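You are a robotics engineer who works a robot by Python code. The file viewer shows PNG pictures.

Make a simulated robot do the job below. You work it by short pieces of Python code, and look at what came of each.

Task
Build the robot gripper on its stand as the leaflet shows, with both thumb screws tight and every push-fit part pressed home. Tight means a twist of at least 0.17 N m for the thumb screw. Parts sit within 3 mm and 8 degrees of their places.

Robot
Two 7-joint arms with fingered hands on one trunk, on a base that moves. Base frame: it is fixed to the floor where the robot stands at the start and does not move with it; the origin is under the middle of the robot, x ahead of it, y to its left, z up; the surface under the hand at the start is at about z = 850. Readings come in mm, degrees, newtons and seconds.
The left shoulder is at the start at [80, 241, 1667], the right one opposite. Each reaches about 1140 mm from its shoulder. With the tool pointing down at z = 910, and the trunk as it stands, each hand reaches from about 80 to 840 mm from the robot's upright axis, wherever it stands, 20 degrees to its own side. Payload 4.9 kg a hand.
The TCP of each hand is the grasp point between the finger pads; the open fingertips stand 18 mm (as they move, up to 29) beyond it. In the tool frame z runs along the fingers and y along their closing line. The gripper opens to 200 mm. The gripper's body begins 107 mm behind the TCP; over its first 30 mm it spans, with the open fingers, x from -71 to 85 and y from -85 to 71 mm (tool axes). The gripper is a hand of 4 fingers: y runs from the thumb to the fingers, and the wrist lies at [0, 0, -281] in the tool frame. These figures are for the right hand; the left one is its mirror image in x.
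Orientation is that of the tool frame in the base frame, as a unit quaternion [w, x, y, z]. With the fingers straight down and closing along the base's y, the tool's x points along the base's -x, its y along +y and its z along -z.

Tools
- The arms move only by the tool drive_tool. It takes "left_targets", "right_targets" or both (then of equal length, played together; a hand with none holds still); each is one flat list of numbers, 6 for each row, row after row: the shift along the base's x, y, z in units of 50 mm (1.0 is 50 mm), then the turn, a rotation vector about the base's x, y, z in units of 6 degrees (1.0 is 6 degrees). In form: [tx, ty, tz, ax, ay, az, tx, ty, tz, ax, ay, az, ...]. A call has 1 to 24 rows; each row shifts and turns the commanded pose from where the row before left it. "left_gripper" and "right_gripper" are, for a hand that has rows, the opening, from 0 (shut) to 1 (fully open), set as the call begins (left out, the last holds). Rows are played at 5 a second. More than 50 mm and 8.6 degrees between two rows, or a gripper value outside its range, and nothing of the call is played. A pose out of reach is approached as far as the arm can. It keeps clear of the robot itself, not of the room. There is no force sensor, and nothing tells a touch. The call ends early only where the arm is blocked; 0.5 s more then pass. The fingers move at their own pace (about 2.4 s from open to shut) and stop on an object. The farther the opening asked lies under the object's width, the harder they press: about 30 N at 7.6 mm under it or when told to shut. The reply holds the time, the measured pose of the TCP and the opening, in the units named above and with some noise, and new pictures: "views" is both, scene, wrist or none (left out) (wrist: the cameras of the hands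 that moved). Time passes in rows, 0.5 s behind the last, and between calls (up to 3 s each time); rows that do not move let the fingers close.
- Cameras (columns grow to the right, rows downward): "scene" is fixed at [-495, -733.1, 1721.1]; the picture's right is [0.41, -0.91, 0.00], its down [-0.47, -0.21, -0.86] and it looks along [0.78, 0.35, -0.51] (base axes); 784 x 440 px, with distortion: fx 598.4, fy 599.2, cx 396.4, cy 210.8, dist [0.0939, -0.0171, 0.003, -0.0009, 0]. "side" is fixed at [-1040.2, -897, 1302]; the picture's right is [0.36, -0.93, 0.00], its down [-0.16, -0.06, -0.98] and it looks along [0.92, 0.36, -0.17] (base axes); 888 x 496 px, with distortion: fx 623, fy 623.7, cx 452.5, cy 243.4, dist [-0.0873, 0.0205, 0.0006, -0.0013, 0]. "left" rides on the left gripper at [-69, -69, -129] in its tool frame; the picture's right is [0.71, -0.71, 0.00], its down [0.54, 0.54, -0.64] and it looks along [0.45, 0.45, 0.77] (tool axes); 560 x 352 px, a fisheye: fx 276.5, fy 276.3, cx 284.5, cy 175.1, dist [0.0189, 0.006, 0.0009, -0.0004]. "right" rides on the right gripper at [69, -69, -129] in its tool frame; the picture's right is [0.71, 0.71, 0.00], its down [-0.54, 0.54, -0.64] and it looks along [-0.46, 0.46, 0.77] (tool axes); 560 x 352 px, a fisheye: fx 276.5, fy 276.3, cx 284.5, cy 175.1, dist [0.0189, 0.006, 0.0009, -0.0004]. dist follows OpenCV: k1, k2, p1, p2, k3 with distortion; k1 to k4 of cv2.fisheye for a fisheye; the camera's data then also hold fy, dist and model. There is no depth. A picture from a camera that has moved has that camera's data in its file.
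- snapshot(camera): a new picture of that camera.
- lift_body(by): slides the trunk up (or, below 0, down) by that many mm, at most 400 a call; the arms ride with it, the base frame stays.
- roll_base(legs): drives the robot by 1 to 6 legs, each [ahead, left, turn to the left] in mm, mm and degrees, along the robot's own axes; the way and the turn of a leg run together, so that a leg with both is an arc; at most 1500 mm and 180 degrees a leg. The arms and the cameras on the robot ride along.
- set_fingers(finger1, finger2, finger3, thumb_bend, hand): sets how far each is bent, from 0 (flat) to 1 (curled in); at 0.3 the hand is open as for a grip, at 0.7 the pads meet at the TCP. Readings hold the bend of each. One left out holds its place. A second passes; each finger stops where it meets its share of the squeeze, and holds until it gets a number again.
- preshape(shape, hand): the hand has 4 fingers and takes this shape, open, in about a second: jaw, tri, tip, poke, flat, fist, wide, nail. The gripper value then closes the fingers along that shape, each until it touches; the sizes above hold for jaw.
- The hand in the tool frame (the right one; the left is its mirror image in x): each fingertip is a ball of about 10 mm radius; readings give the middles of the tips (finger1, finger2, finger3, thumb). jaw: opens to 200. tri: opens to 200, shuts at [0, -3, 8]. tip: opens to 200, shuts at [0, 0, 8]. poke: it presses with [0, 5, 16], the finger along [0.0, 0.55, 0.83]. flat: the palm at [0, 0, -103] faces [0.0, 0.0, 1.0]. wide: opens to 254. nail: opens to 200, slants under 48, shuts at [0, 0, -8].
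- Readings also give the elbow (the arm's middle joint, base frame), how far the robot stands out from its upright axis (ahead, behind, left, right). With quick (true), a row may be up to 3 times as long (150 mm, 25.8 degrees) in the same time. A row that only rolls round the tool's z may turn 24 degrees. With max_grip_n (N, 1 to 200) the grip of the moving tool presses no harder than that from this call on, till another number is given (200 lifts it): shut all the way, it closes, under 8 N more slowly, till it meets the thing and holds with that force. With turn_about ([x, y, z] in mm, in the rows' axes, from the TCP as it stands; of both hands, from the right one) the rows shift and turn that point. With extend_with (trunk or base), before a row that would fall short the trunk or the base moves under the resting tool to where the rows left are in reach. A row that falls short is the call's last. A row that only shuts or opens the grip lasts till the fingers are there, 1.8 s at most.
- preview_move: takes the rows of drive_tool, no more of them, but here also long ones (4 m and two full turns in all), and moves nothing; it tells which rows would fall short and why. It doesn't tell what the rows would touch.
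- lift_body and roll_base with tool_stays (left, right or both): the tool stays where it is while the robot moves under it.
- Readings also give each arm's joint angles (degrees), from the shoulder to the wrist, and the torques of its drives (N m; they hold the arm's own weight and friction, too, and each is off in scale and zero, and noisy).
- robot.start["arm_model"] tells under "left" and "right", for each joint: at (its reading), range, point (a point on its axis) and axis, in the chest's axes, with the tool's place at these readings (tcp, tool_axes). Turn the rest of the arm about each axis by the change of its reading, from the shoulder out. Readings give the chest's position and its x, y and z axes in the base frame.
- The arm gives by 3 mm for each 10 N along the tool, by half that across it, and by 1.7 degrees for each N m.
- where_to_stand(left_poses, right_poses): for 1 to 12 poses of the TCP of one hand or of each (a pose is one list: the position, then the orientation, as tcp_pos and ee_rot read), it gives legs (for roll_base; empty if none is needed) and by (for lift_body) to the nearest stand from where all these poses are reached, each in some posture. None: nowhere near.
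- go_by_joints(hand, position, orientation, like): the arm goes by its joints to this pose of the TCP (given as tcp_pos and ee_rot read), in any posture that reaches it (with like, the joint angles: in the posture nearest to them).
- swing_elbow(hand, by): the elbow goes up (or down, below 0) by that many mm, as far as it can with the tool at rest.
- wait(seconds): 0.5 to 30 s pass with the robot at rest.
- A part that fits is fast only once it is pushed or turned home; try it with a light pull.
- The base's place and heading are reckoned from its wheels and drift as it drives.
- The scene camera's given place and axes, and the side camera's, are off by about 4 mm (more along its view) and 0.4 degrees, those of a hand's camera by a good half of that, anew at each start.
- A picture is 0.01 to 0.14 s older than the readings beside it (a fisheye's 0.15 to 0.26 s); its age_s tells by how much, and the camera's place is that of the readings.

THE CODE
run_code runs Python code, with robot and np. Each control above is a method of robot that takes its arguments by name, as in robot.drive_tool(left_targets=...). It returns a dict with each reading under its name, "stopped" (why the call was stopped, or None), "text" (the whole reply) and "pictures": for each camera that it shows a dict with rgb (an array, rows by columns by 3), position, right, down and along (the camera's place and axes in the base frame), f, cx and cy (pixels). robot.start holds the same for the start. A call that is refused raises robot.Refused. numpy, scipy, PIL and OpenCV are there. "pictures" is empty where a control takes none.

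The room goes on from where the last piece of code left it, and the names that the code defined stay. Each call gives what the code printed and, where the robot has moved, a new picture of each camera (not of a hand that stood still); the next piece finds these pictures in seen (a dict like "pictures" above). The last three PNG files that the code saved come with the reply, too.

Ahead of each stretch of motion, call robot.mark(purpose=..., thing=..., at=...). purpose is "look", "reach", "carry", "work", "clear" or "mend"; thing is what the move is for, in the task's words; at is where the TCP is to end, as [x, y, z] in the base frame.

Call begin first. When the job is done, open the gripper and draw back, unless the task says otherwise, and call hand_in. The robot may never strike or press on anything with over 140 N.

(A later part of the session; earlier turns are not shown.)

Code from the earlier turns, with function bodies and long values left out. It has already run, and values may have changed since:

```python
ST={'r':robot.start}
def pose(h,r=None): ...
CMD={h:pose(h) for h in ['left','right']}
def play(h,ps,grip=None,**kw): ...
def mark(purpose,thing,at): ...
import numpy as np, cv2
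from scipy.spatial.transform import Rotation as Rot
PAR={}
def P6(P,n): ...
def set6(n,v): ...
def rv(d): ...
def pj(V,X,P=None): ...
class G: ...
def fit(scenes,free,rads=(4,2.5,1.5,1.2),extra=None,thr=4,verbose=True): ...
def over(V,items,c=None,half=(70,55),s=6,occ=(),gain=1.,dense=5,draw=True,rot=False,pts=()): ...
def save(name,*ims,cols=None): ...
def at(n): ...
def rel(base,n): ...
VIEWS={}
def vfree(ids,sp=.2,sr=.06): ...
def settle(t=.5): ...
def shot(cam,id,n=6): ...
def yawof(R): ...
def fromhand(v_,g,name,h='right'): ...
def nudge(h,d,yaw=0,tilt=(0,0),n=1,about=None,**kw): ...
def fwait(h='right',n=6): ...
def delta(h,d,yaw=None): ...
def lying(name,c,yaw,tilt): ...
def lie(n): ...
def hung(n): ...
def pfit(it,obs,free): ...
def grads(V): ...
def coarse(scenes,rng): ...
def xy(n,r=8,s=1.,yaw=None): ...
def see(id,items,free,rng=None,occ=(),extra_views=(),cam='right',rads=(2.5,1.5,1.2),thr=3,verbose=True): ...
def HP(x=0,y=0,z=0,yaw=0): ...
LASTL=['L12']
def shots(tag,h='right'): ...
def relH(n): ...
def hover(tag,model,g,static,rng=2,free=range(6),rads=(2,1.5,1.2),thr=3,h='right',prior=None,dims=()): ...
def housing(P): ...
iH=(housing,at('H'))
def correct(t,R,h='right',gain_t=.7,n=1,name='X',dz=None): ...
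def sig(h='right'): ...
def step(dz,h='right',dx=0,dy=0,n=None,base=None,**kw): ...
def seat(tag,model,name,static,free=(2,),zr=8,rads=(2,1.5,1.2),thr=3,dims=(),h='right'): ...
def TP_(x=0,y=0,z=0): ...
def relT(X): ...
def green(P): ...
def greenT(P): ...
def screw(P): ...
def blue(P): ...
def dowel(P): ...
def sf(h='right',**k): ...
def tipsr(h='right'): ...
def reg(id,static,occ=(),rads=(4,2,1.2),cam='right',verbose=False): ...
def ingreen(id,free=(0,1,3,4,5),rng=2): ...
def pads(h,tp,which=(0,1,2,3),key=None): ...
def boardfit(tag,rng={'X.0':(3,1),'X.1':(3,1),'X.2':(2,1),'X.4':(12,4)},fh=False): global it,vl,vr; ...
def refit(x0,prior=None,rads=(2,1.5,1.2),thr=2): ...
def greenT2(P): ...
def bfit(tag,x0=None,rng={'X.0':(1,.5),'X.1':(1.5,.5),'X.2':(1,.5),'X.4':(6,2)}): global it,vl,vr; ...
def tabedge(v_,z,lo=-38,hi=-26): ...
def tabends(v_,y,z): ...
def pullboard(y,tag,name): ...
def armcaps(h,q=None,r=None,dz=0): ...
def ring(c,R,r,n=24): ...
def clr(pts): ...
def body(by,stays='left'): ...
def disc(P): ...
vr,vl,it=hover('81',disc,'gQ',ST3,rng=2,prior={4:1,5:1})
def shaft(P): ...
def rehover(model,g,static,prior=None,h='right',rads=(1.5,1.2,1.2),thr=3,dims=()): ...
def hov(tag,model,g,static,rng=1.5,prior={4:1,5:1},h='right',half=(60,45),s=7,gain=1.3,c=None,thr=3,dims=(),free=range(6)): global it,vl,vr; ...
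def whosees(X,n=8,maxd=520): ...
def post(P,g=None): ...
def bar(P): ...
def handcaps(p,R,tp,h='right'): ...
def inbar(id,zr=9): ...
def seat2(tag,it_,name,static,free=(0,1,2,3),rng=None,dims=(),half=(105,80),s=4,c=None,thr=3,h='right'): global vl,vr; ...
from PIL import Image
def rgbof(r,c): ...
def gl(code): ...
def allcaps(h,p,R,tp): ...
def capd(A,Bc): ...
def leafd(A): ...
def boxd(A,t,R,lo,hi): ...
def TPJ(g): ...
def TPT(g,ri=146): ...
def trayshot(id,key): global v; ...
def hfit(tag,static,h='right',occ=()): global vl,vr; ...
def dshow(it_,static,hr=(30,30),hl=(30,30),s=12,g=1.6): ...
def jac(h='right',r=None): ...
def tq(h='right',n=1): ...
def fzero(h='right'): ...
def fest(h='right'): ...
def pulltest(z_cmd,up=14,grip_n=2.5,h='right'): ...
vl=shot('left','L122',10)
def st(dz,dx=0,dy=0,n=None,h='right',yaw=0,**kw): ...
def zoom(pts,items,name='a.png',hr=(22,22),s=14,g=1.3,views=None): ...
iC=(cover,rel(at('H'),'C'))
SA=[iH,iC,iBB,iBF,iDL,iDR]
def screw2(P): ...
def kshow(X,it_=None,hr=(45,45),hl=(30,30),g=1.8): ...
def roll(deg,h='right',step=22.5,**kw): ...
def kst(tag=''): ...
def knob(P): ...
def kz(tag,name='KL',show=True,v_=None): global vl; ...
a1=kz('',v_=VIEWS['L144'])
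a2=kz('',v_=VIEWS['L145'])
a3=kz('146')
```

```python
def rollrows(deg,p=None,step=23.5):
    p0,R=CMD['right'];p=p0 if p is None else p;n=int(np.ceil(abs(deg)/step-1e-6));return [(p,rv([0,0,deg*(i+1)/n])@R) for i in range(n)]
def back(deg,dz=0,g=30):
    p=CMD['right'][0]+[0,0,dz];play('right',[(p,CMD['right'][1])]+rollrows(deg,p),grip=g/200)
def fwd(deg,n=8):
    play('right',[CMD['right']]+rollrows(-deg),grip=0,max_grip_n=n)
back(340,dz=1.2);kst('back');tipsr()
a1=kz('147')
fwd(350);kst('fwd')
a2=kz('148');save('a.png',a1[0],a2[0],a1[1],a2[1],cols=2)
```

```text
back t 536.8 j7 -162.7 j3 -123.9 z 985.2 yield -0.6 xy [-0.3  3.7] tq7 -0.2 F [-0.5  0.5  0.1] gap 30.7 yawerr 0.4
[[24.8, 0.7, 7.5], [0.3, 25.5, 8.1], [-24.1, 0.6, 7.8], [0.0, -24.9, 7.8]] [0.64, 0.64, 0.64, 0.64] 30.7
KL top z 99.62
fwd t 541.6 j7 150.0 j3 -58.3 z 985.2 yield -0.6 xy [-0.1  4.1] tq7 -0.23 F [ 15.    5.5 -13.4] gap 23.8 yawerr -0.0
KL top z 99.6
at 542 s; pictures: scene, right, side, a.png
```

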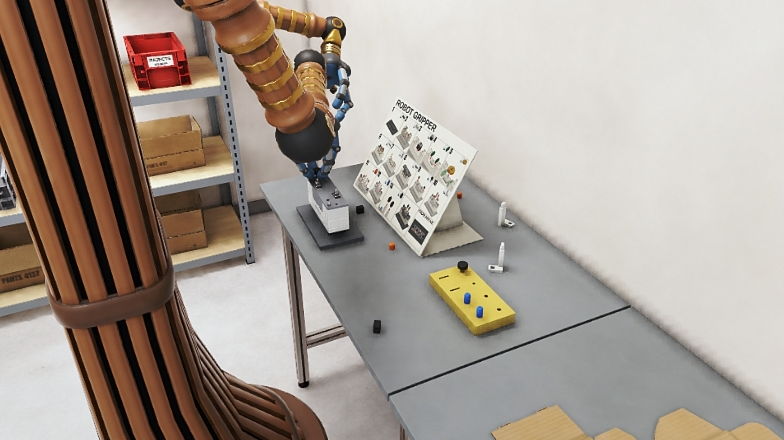

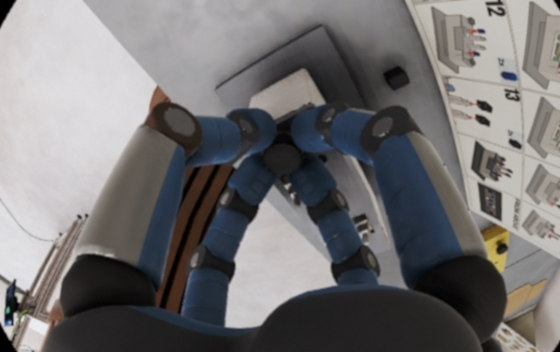

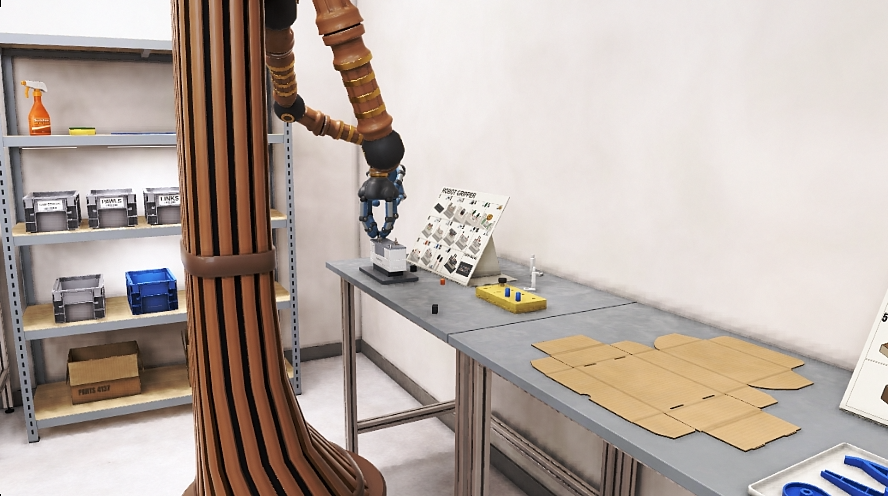

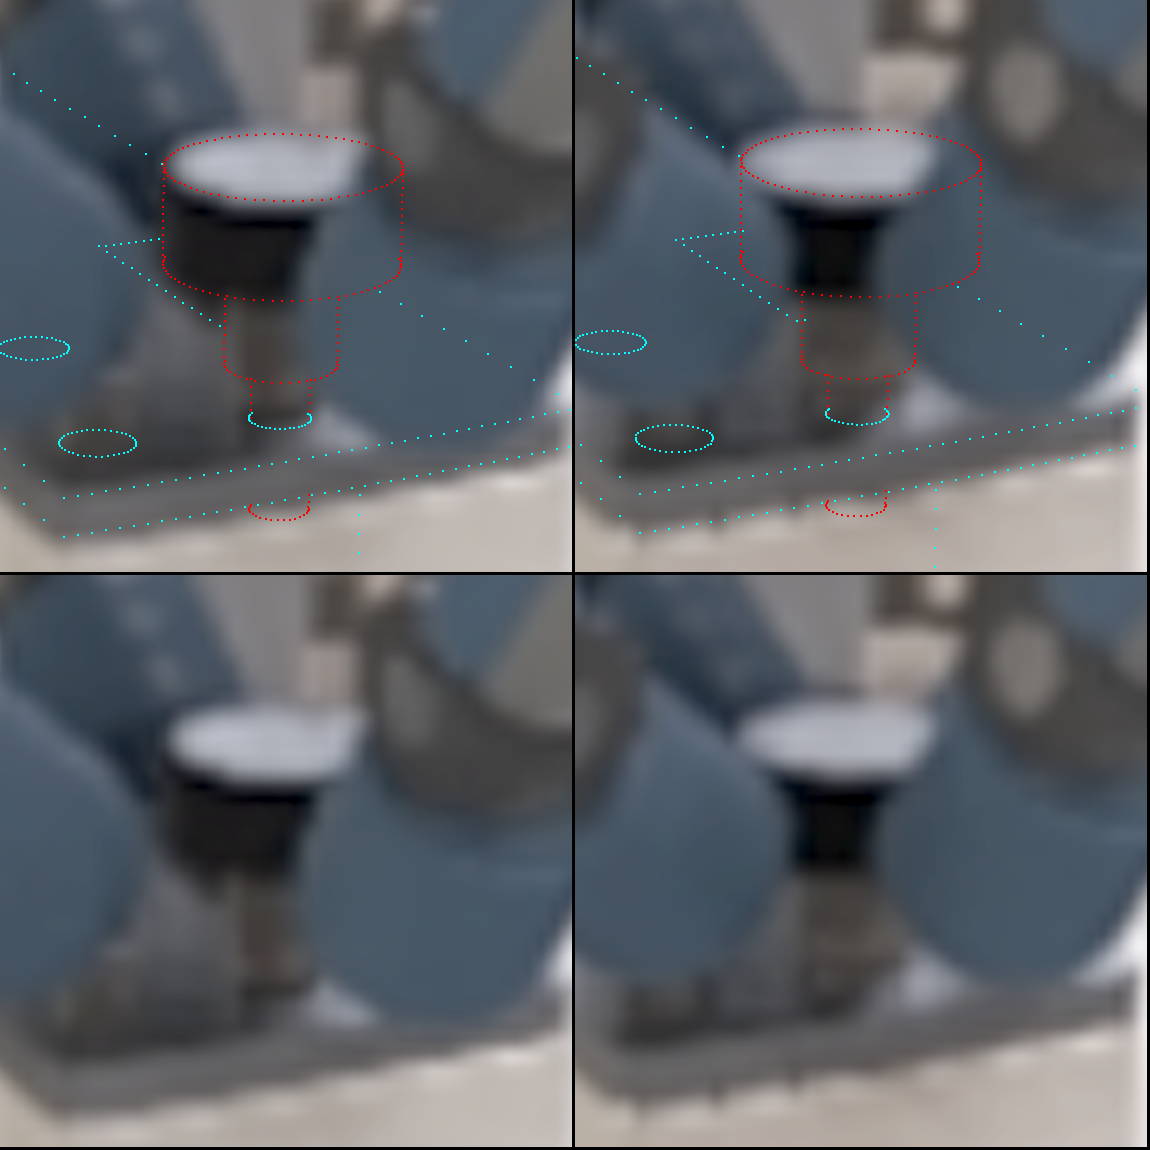

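```python
fzero();tipsr();st(4,n=1);kst()
a2=kz('149');save('a.png',a2[0],a2[1],cols=2)
```

```text
[[20.0, 1.1, 7.0], [-1.3, 20.0, 6.8], [-20.2, -0.2, 8.1], [-0.1, -20.0, 6.9]] [0.66, 0.66, 0.66, 0.65] 23.8
cmdz 989.8 z 989.2 yield -0.6 F [-1.7 -0.2 -2. ] gap 22.2 xyerr [0.6 4.2]
 t 542.3 j7 150.0 j3 -58.1 z 989.2 yield -0.6 xy [0.6 4.2] tq7 -0.37 F [-1.7 -0.2 -2. ] gap 22.2 yawerr 0.1
KL top z 99.97
at 542 s; pictures: scene, right, side, a.png
```

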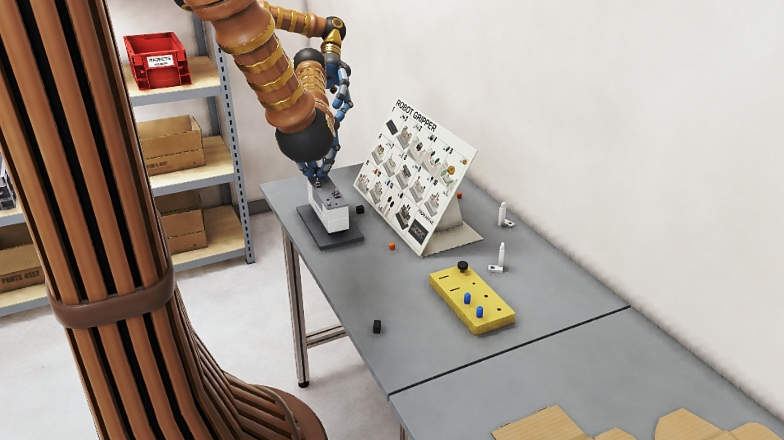

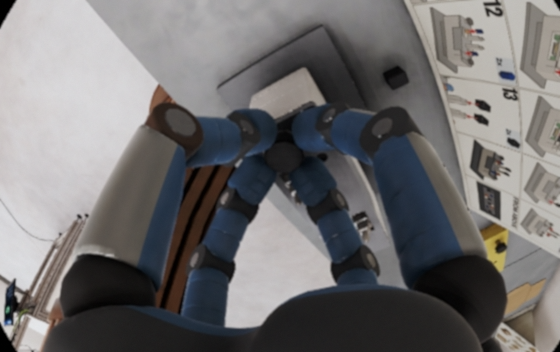

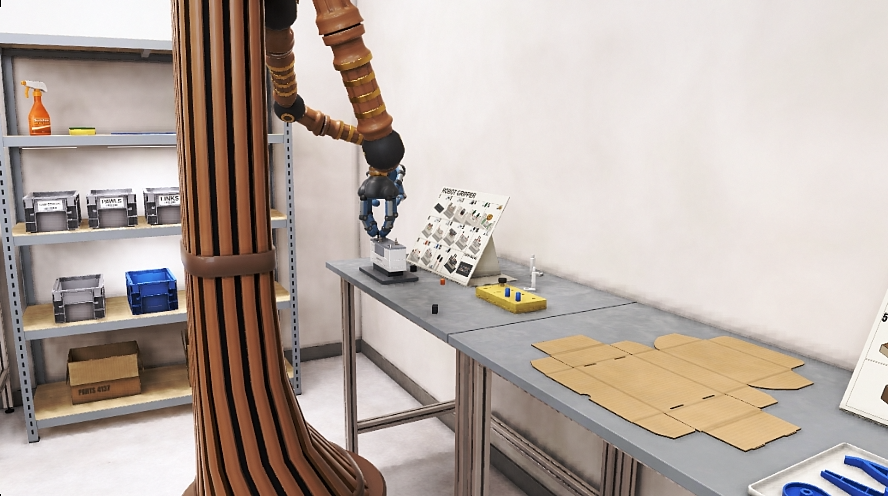

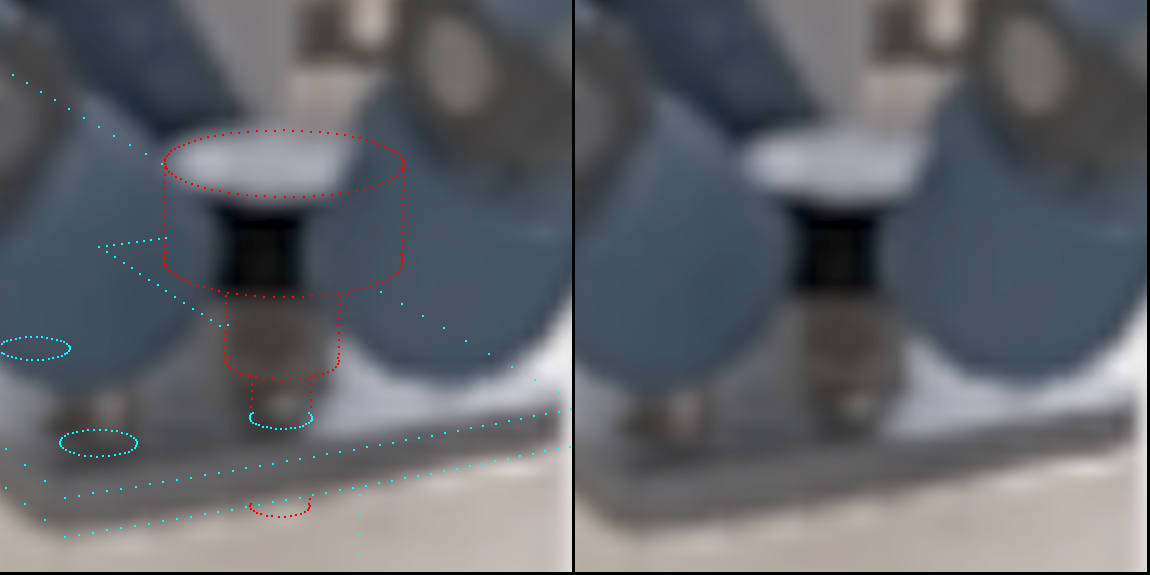

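```python
ids=['L144','L145','L146','L147','L148','L149']
ref=VIEWS['L149']
def shiftest(a_,b_,box):
    x0,y0,x1,y1=box;A=cv2.cvtColor(a_['rgb'].astype(np.float32),cv2.COLOR_RGB2GRAY);Bq=cv2.cvtColor(b_['rgb'].astype(np.float32),cv2.COLOR_RGB2GRAY)
    M=np.eye(2,3,dtype=np.float32);mask=np.zeros(A.shape,np.uint8);mask[y0:y1,x0:x1]=1
    M[0,2]=x0;M[1,2]=y0
    try: cv2.findTransformECC(A[y0:y1,x0:x1],Bq,M,cv2.MOTION_TRANSLATION,(3,100,1e-6),None,1)
    except Exception as e: return np.array([np.nan,np.nan])
    return M[:,2]-[x0,y0]
cc_=pj(ref,HP(0,79,90)[0][None])[0];print(cc_)
out=[]
for k in ids:
    v_=VIEWS[k];sh=shiftest(ref,v_,(250,5,310,42));print(k,sh.round(2))
    us=np.arange(12,-12,-1/12)+cc_[0]+sh[0];vs=np.arange(16,-22,-1/12)+cc_[1]+sh[1];U,V=np.meshgrid(us,vs)
    im=cv2.remap(v_['rgb'].astype(np.float32),U.astype(np.float32),V.astype(np.float32),cv2.INTER_CUBIC);im=(np.clip(im/255,0,1)**.6*255).astype(np.uint8)
    im[::36,::4]=(255,0,0);out.append(im)
Image.fromarray(np.hstack(out)).save('a.png')
```

```text
[277.05  66.96]
L144 [ 0.41 -0.47]
L145 [ 0.71 -0.45]
L146 [ 0.71 -0.55]
L147 [ 0.69 -0.39]
L148 [ 0.16 -0.43]
L149 [0. 0.]
at 542 s; pictures: a.png
```

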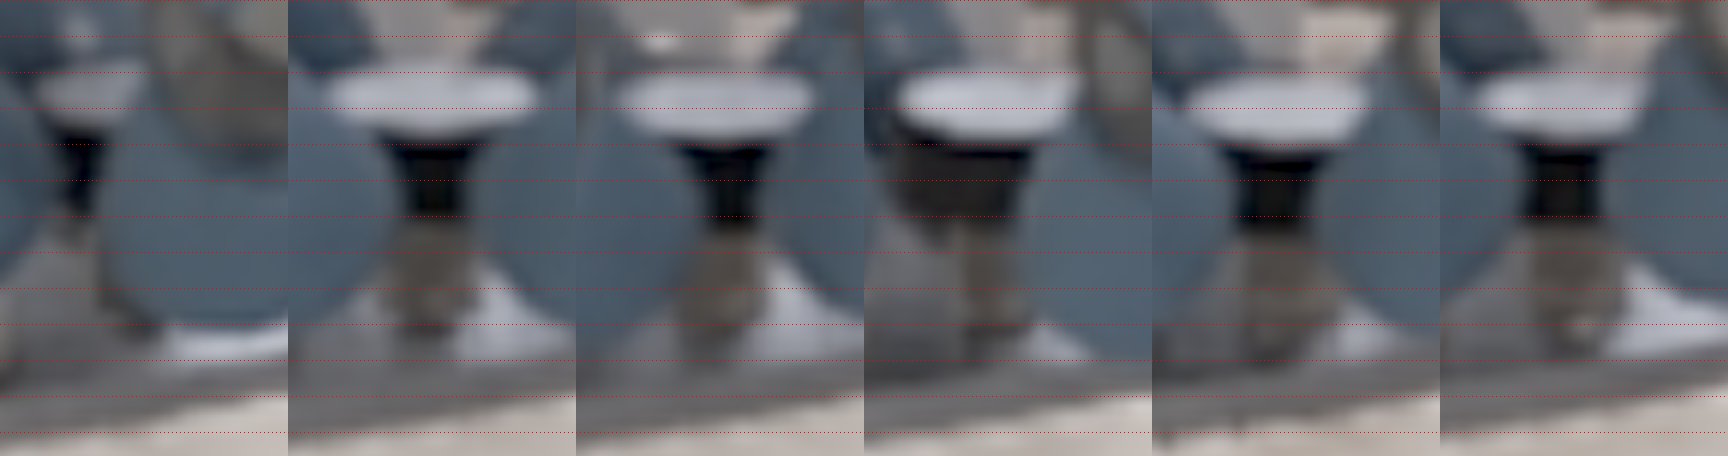

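```python
for k in ['L138','L142','L143']+ids:
    v_=VIEWS[k];print(k,'leaflet',shiftest(ref,v_,(420,10,490,70)).round(2),'orange',shiftest(ref,v_,(372,35,396,56)).round(2),'stand',shiftest(ref,v_,(322,8,358,44)).round(2),'housing',shiftest(ref,v_,(250,5,310,42)).round(2),'rackL',shiftest(ref,v_,(30,40,100,110)).round(2))
Image.fromarray(ref['rgb'].astype(np.uint8)).crop((200,0,500,150)).resize((1500,750),Image.LANCZOS).save('a.png')
```

```text
L138 leaflet [ 0.33 -0.31] orange [ 0.08 -0.22] stand [ 0.75 -0.18] housing [ 0.09 -0.49] rackL [-0.01  0.03]
L142 leaflet [ 0.23 -0.1 ] orange [0.15 0.02] stand [ 0.2  -0.43] housing [-0.25 -0.6 ] rackL [-0.04  0.02]
L143 leaflet [ 0.15 -0.07] orange [0.19 0.07] stand [ 0.19 -0.35] housing [ 0.   -0.47] rackL [0.01 0.05]
L144 leaflet [ 0.32 -0.28] orange [ 0.24 -0.01] stand [ 0.26 -0.5 ] housing [ 0.41 -0.47] rackL [-0.02  0.07]
L145 leaflet [ 0.35 -0.08] orange [0.22 0.01] stand [ 0.29 -0.42] housing [ 0.71 -0.45] rackL [-0.05  0.13]
L146 leaflet [ 0.21 -0.33] orange [ 0.1  -0.13] stand [ 0.23 -0.48] housing [ 0.71 -0.55] rackL [0.01 0.02]
L147 leaflet [0.26 0.11] orange [0.26 0.14] stand [ 0.14 -0.46] housing [ 0.69 -0.39] rackL [0.05 0.01]
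L148 leaflet [ 0.06 -0.15] orange [ 0.04 -0.03] stand [ 0.04 -0.07] housing [ 0.16 -0.43] rackL [0.01 0.05]
L149 leaflet [0. 0.] orange [0. 0.] stand [0. 0.] housing [0. 0.] rackL [0. 0.]
at 542 s; pictures: a.png
```

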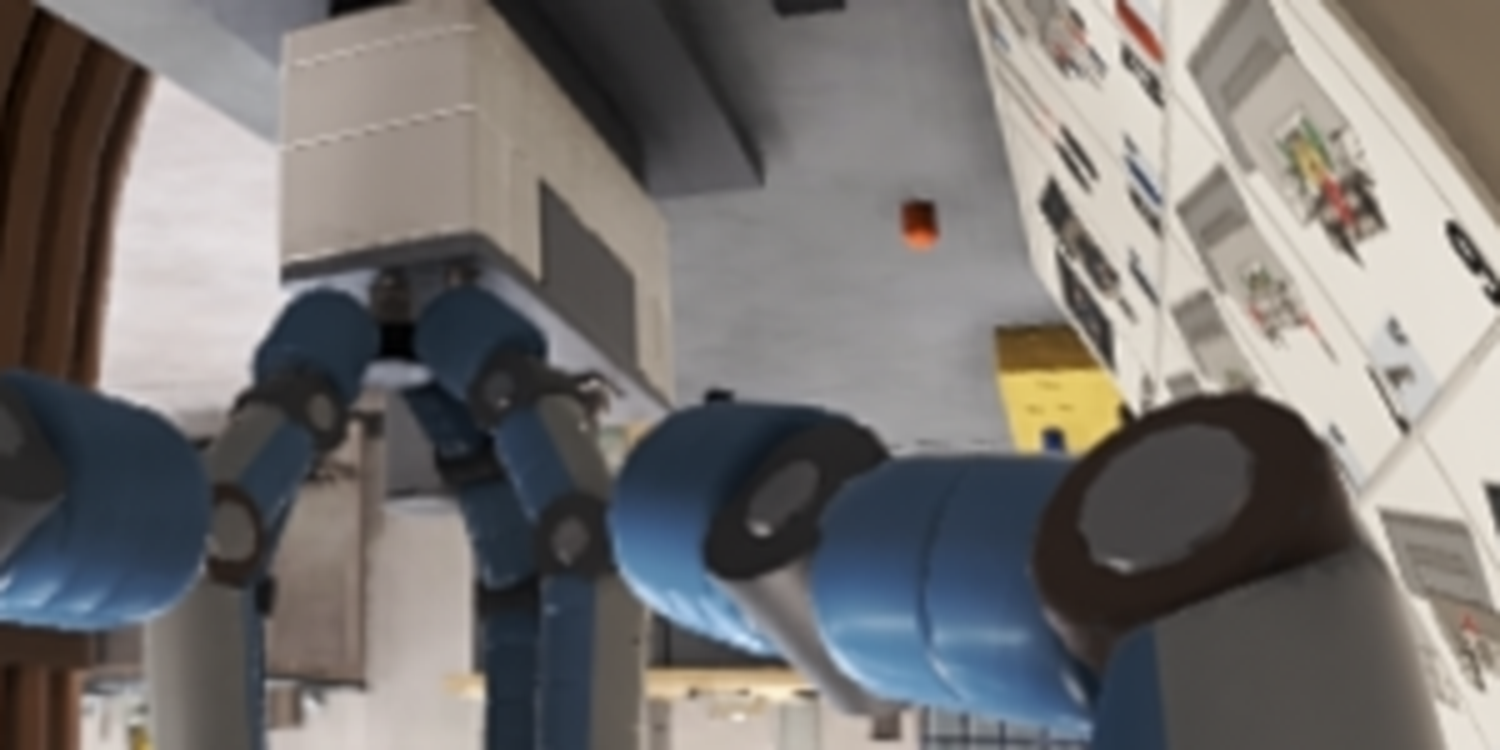

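```python
def fwd(deg,n=8,dz=-1.5):
    p,R=CMD['right'];p1=p+[0,0,dz];R1=rv([0,0,-8])@R;k=int(np.ceil((deg-8)/23.5))
    play('right',[(p,R),(p1,R1)]+[(p1,rv([0,0,-(deg-8)*(i+1)/k])@R1) for i in range(k)],grip=0,max_grip_n=n)
def strip(ids,X,name='a.png',refid=None,box=(250,5,310,42)):
    ref=VIEWS[refid or ids[0]];cc_=pj(ref,np.array(X)[None])[0];out=[]
    for k in ids:
        v_=VIEWS[k];sh=shiftest(ref,v_,box);print(k,sh.round(2),end=' ')
        us=np.arange(12,-12,-1/12)+cc_[0]+sh[0];vs=np.arange(16,-22,-1/12)+cc_[1]+sh[1];U,V=np.meshgrid(us,vs)
        im=cv2.remap(v_['rgb'].astype(np.float32),U.astype(np.float32),V.astype(np.float32),cv2.INTER_CUBIC);im=(np.clip(im/255,0,1)**.6*255).astype(np.uint8)
        im[::36,::4]=(255,0,0);out.append(im)
    print();Image.fromarray(np.hstack(out)).save(name)
nudge('right',[-.3,-.3,-3.5],n=1)
back(350);kst('back');kz('150')
fwd(350);kst('fwd');kz('151')
strip(['L147','L148','L150','L151'],HP(0,79,90)[0])
```

```text
back t 547.8 j7 -163.7 j3 -121.2 z 985.7 yield -0.6 xy [2.  2.4] tq7 -0.33 F [-11.4  -9.9   3.3] gap 28.8 yawerr -0.1
KL top z 99.3
fwd t 553.0 j7 149.7 j3 -58.3 z 984.5 yield -0.3 xy [1.  2.2] tq7 -0.16 F [0.5 0.5 3.7] gap 19.5 yawerr 0.3
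KL top z 98.48
L147 [0. 0.] L148 [-0.44 -0.1 ] L150 [-0.57 -0.3 ] L151 [-0.88 -0.06]
at 553 s; pictures: scene, right, side, a.png
```

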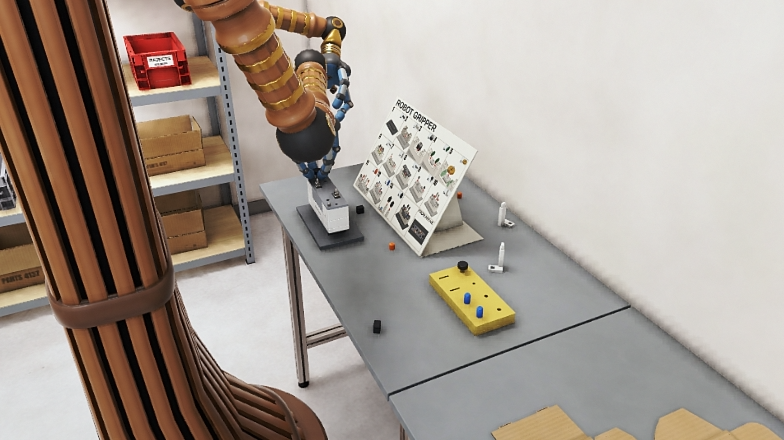

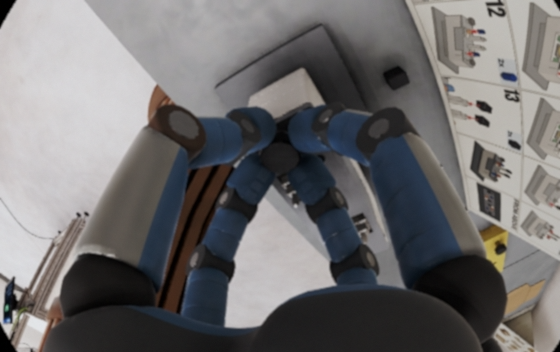

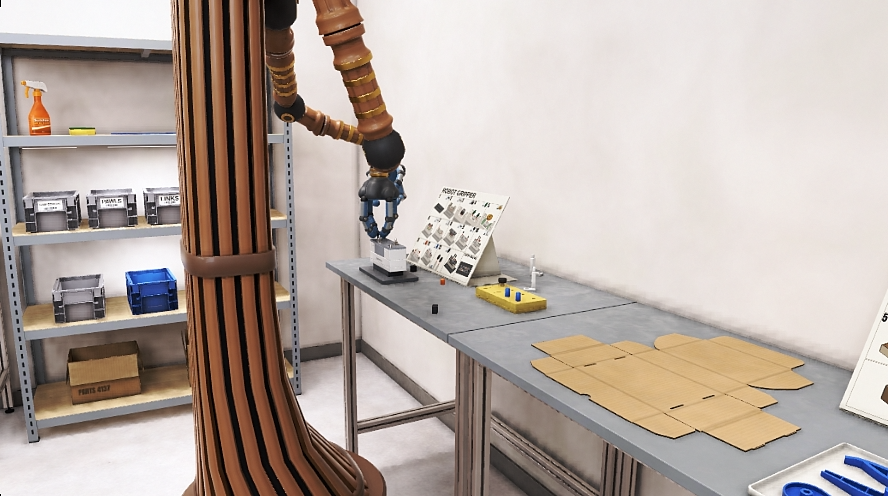

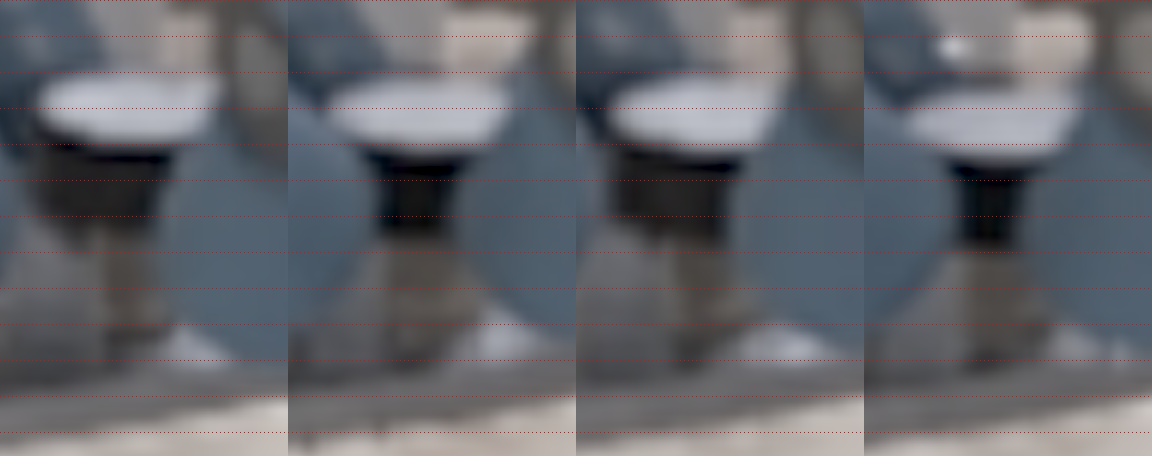

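```python
back(350,dz=1);kst('back')
fwd(350);kst('fwd');tipsr();kz('152')
strip(['L147','L150','L151','L152'],HP(0,79,90)[0])
```

```text
back t 556.9 j7 -163.4 j3 -121.4 z 985.7 yield -0.1 xy [0.1 3.5] tq7 -0.24 F [-11.7 -10.4   3.1] gap 28.4 yawerr 0.1
fwd t 561.2 j7 150.2 j3 -58.8 z 984.5 yield 0.2 xy [-0.   2.3] tq7 -0.07 F [0.3 0.9 6. ] gap 19.1 yawerr -0.2
[[19.0, -1.3, 8.1], [-0.9, 18.6, 7.3], [-18.5, 2.5, 8.6], [-0.1, -20.7, 9.2]] [0.66, 0.67, 0.66, 0.66] 19.1
KL top z 97.37
L147 [0. 0.] L150 [-0.57 -0.3 ] L151 [-0.88 -0.06] L152 [-0.69 -0.06]
at 561 s; pictures: scene, side, a.png
```

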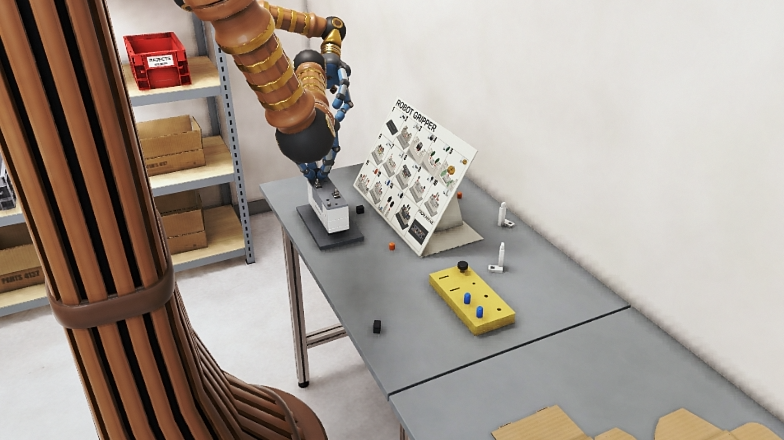

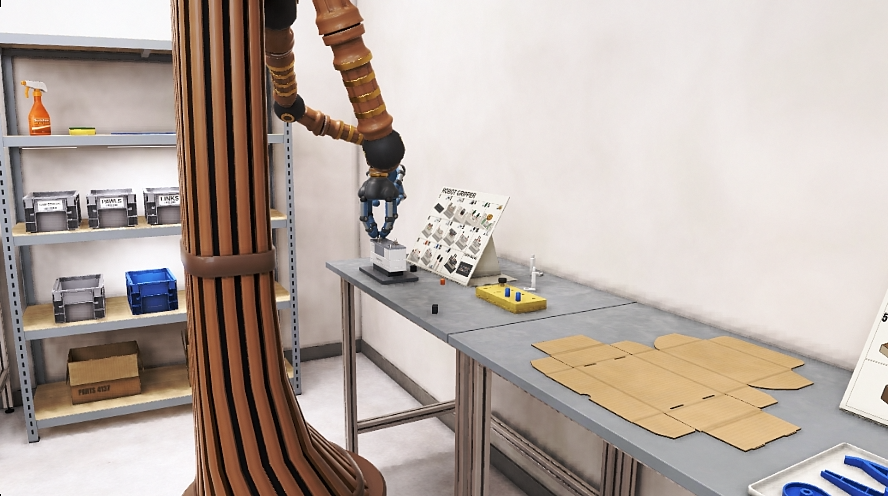

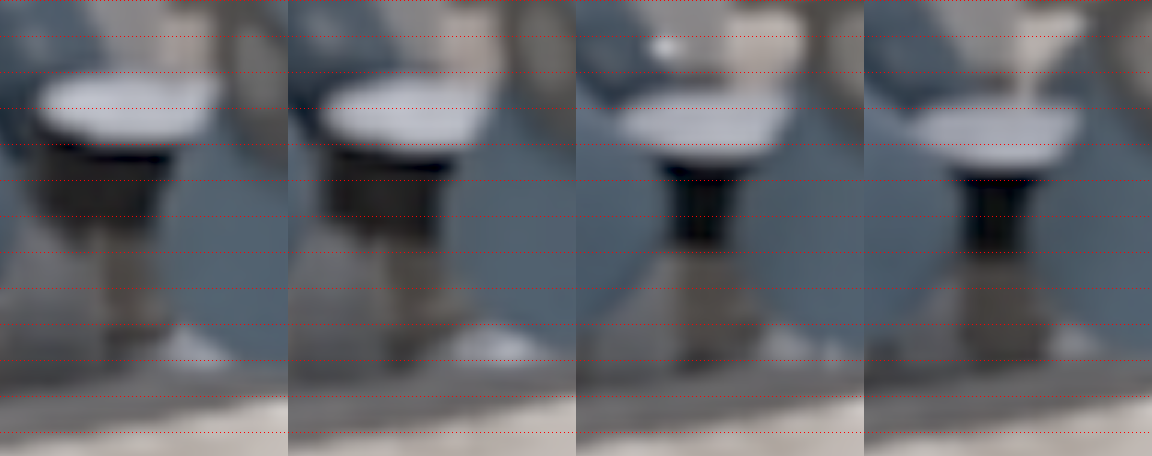

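```python
def tq7(n=20):
    xs=[];ts=[];tp=[]
    for i in range(n):
        r=robot.snapshot(camera='side')
        if 'right_joint torques' not in r: print(r.keys());return
        xs.append(r['right_joint torques']);ts.append(r['time_s']);tp.append(r['right_fingertips'])
    xs=np.array(xs);print('tq7 %.3f +- %.3f'%(xs[:,6].mean(),xs[:,6].std()),'t',ts[0],ts[-1],np.mean(tp,0).round(1).tolist());return xs.mean(0)
tq7()
```

```text
dict_keys(['stopped', 'text', 'taken', 'pictures'])
at 561 s; pictures: none, as the robot has not moved
```

```python
def tq7(n=4):
    xs=[];tp=[]
    for i in range(n):
        r=settle();xs.append(r['right_joint torques']);tp.append(r['right_fingertips'])
    xs=np.array(xs);tp=np.mean(tp,0);print('tq7',xs[:,6],'mean %.3f'%xs[:,6].mean(),'twist of tips %.2f'%((-tp[0,1]+tp[1,0]+tp[2,1]-tp[3,0])/4),tp.round(1).tolist());return xs[:,6].mean()
tq7()
```

```text
tq7 [-0.11 -0.1  -0.14 -0.1 ] mean -0.113 twist of tips 0.86 [[19.0, -1.3, 8.1], [-0.3, 18.6, 8.4], [-18.5, 2.5, 8.6], [0.1, -20.2, 8.7]]
at 563 s; pictures: scene, side
```

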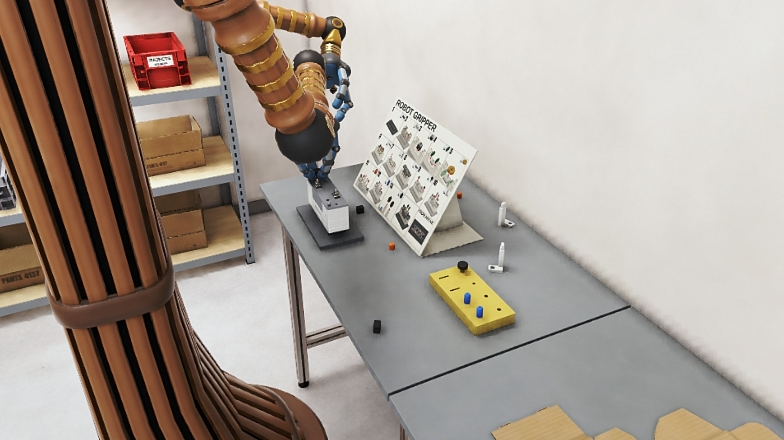

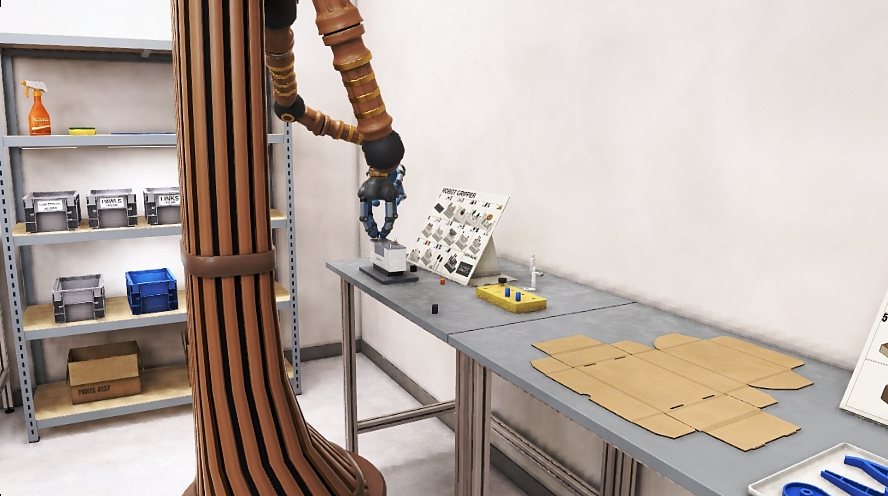

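```python
play('right',[CMD['right']],grip=0,max_grip_n=22);fwait();kst()
nudge('right',[0,0,-2.5],yaw=-7,n=1);kst();tq7(1)
nudge('right',[0,0,0],yaw=-7,n=1);kst();tq7(2)
kz('153');strip(['L147','L151','L152','L153'],HP(0,79,90)[0])
```

```text
t 564.4 j7 150.0 j3 -58.9 z 983.9 yield -0.4 xy [-0.9  3.3] tq7 -0.14 F [-0.6  1.3  4.4] gap 20.1 yawerr 0.1
 t 565.1 j7 156.0 j3 -56.9 z 984.4 yield 2.6 xy [-0.9  3.6] tq7 0.04 F [0.9 3.1 7.8] gap 20.0 yawerr 0.4
tq7 [0.02] mean 0.020 twist of tips 0.08 [[18.5, -1.7, 7.3], [1.8, 18.2, 7.5], [-18.0, -2.9, 7.4], [0.3, -18.6, 8.4]]
 t 566.3 j7 162.3 j3 -55.1 z 984.0 yield 2.2 xy [-0.1  4.3] tq7 -0.15 F [-0.2  3.5  8.4] gap 20.0 yawerr 0.3
tq7 [-0.19 -0.25] mean -0.220 twist of tips -1.35 [[18.9, 1.3, 6.4], [0.0, 19.0, 6.6], [-17.9, -3.8, 8.2], [0.3, -18.6, 8.4]]
KL top z 96.59
L147 [0. 0.] L151 [-0.88 -0.06] L152 [-0.69 -0.06] L153 [-0.02 -0.05]
at 567 s; pictures: scene, right, side, a.png
```

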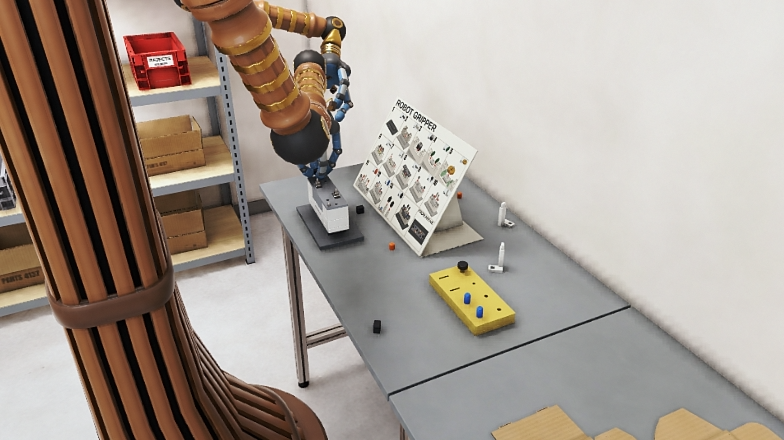

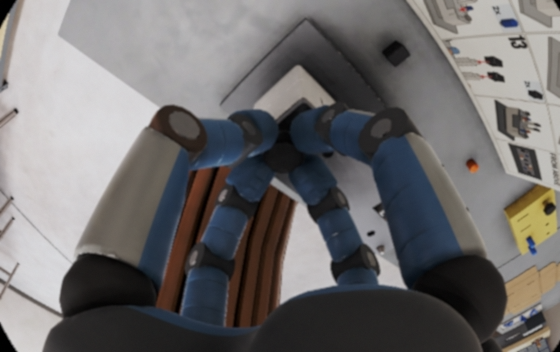

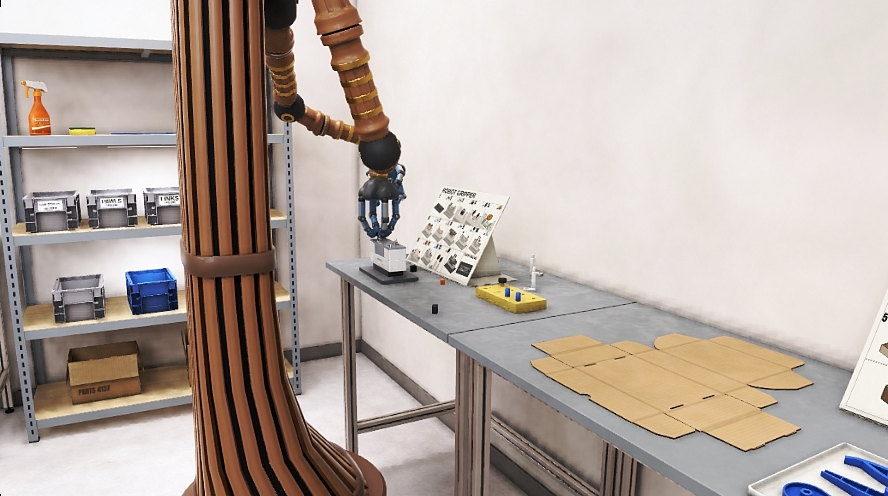

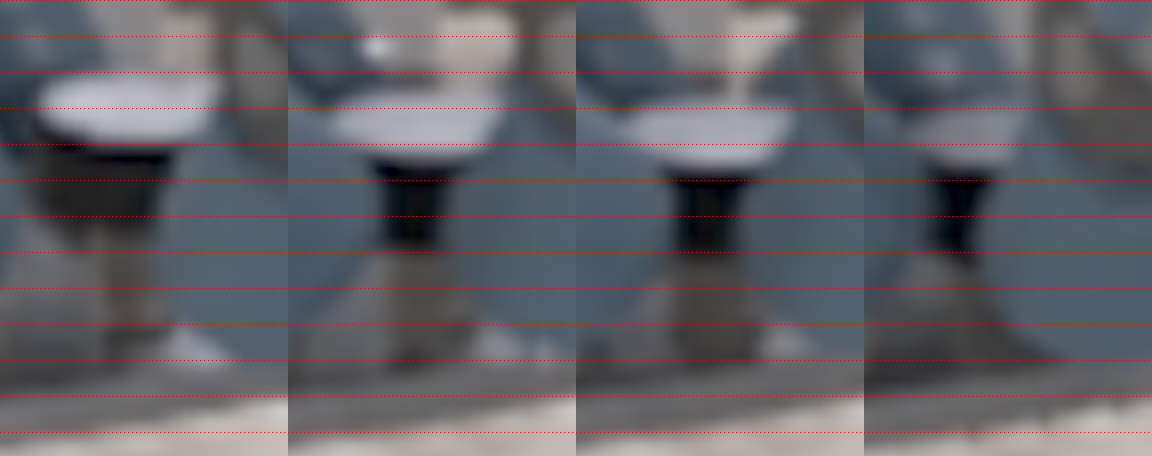

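```python
nudge('right',[0,0,3],n=1)
yw=yawof(CMD['right'][1]);print(yw)
back(345,dz=2.3);kst('back');print(yawof(CMD['right'][1]));tq7(2);a1=kz('154')
vr=shot('right','R154')
save('a.png',a1[0],a1[1],over(vr,[iH],half=(45,40),s=7,c=(283,140),gain=2,draw=False))
```

```text
-91.49999999999999
back t 573.0 j7 -145.3 j3 -119.3 z 987.0 yield -0.1 xy [0.5 3.2] tq7 -0.31 F [-10.9 -10.4   2.6] gap 29.7 yawerr 0.0
-106.49999999999997
tq7 [-0.29 -0.24] mean -0.265 twist of tips -0.25 [[24.8, -0.2, 8.2], [-0.3, 23.5, 8.5], [-25.0, -0.4, 9.1], [0.5, -25.1, 8.5]]
KL top z 94.73
at 574 s; pictures: scene, right, side, a.png
```

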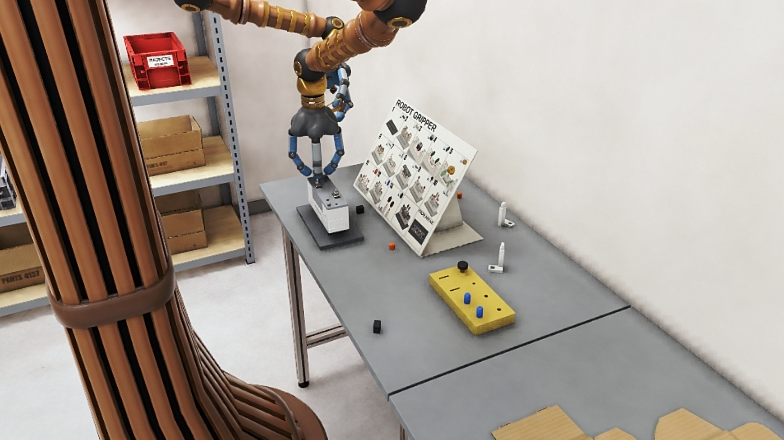

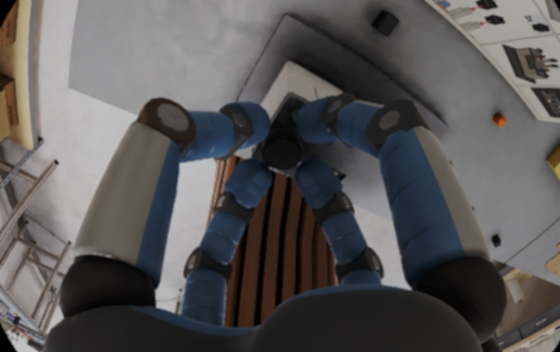

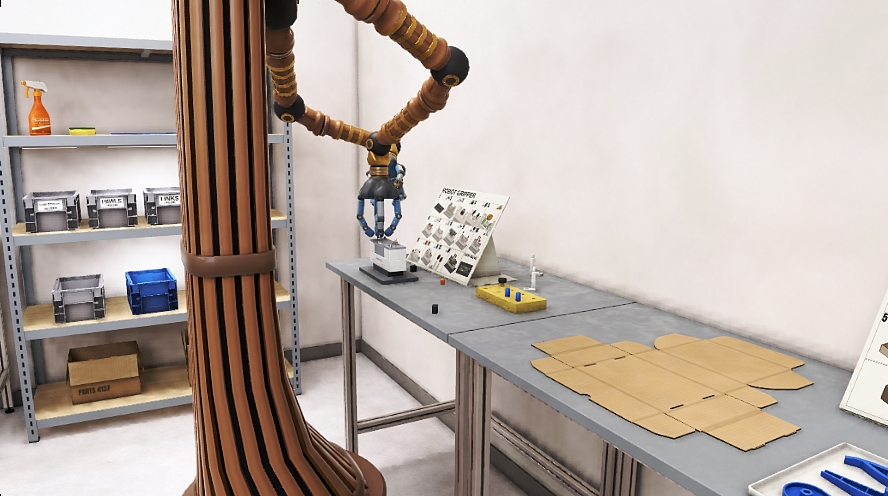

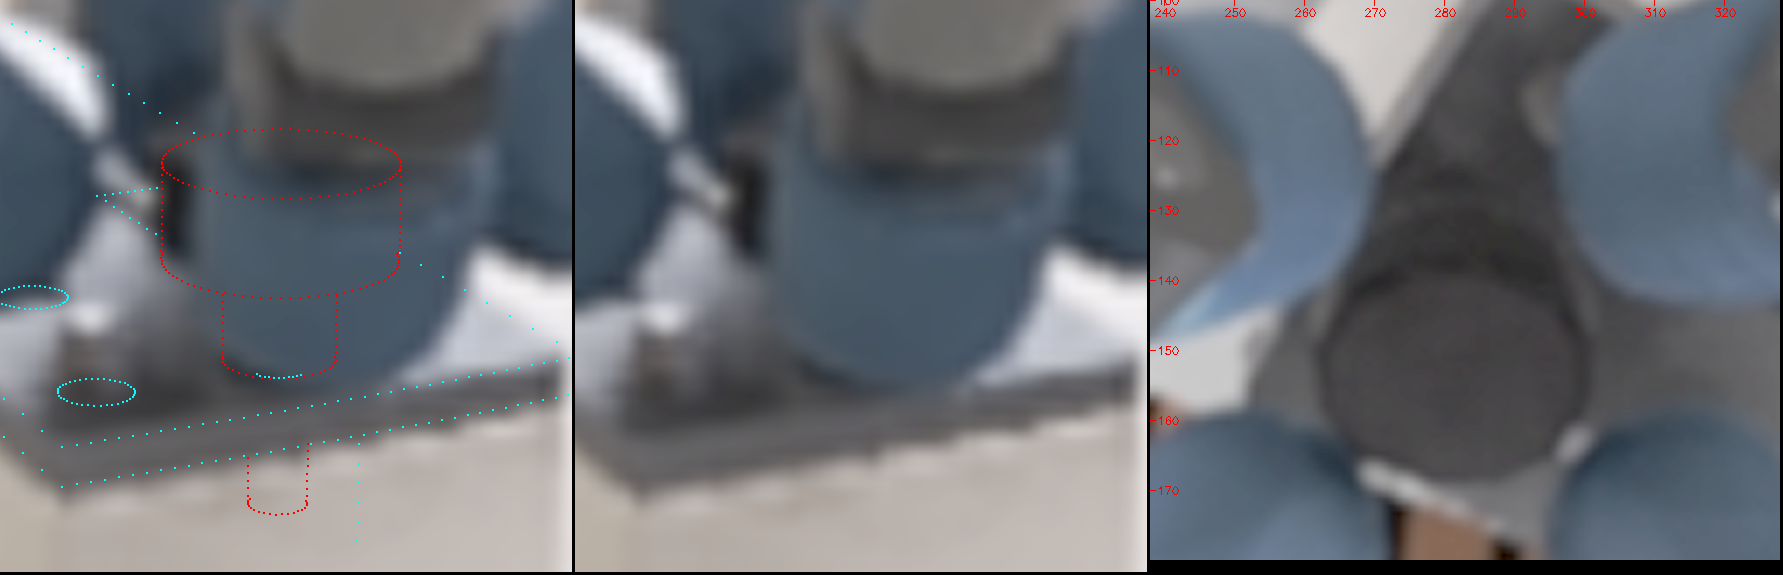

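```python
PAR['KL.2']=97.3
fwd(28.5,dz=-.7);kst();tq7(1)
roll(-112);kst();tq7(1);kz('155');strip(['L147','L151','L152','L155'],HP(0,79,90)[0])
```

```text
t 575.3 j7 -118.1 j3 -116.3 z 986.7 yield 0.3 xy [-0.3  3.3] tq7 -0.31 F [-11.2  -6.8   4.2] gap 19.5 yawerr -0.2
tq7 [-0.21] mean -0.210 twist of tips 0.57 [[17.9, -0.9, 8.7], [1.1, 18.7, 7.5], [-20.0, 0.4, 9.1], [0.1, -19.4, 8.1]]
 t 577.4 j7 -15.3 j3 -100.6 z 986.7 yield 0.3 xy [-0.3  3.8] tq7 -0.05 F [-7.7 -1.9  2.9] gap 18.9 yawerr -0.1
tq7 [-0.13] mean -0.130 twist of tips 0.60 [[17.9, -0.9, 8.7], [0.9, 19.7, 8.0], [-20.0, 0.9, 9.0], [0.3, -19.1, 8.0]]
KL top z 97.22
L147 [0. 0.] L151 [-0.88 -0.06] L152 [-0.69 -0.06] L155 [ 0.07 -0.03]
at 578 s; pictures: scene, right, side, a.png
```

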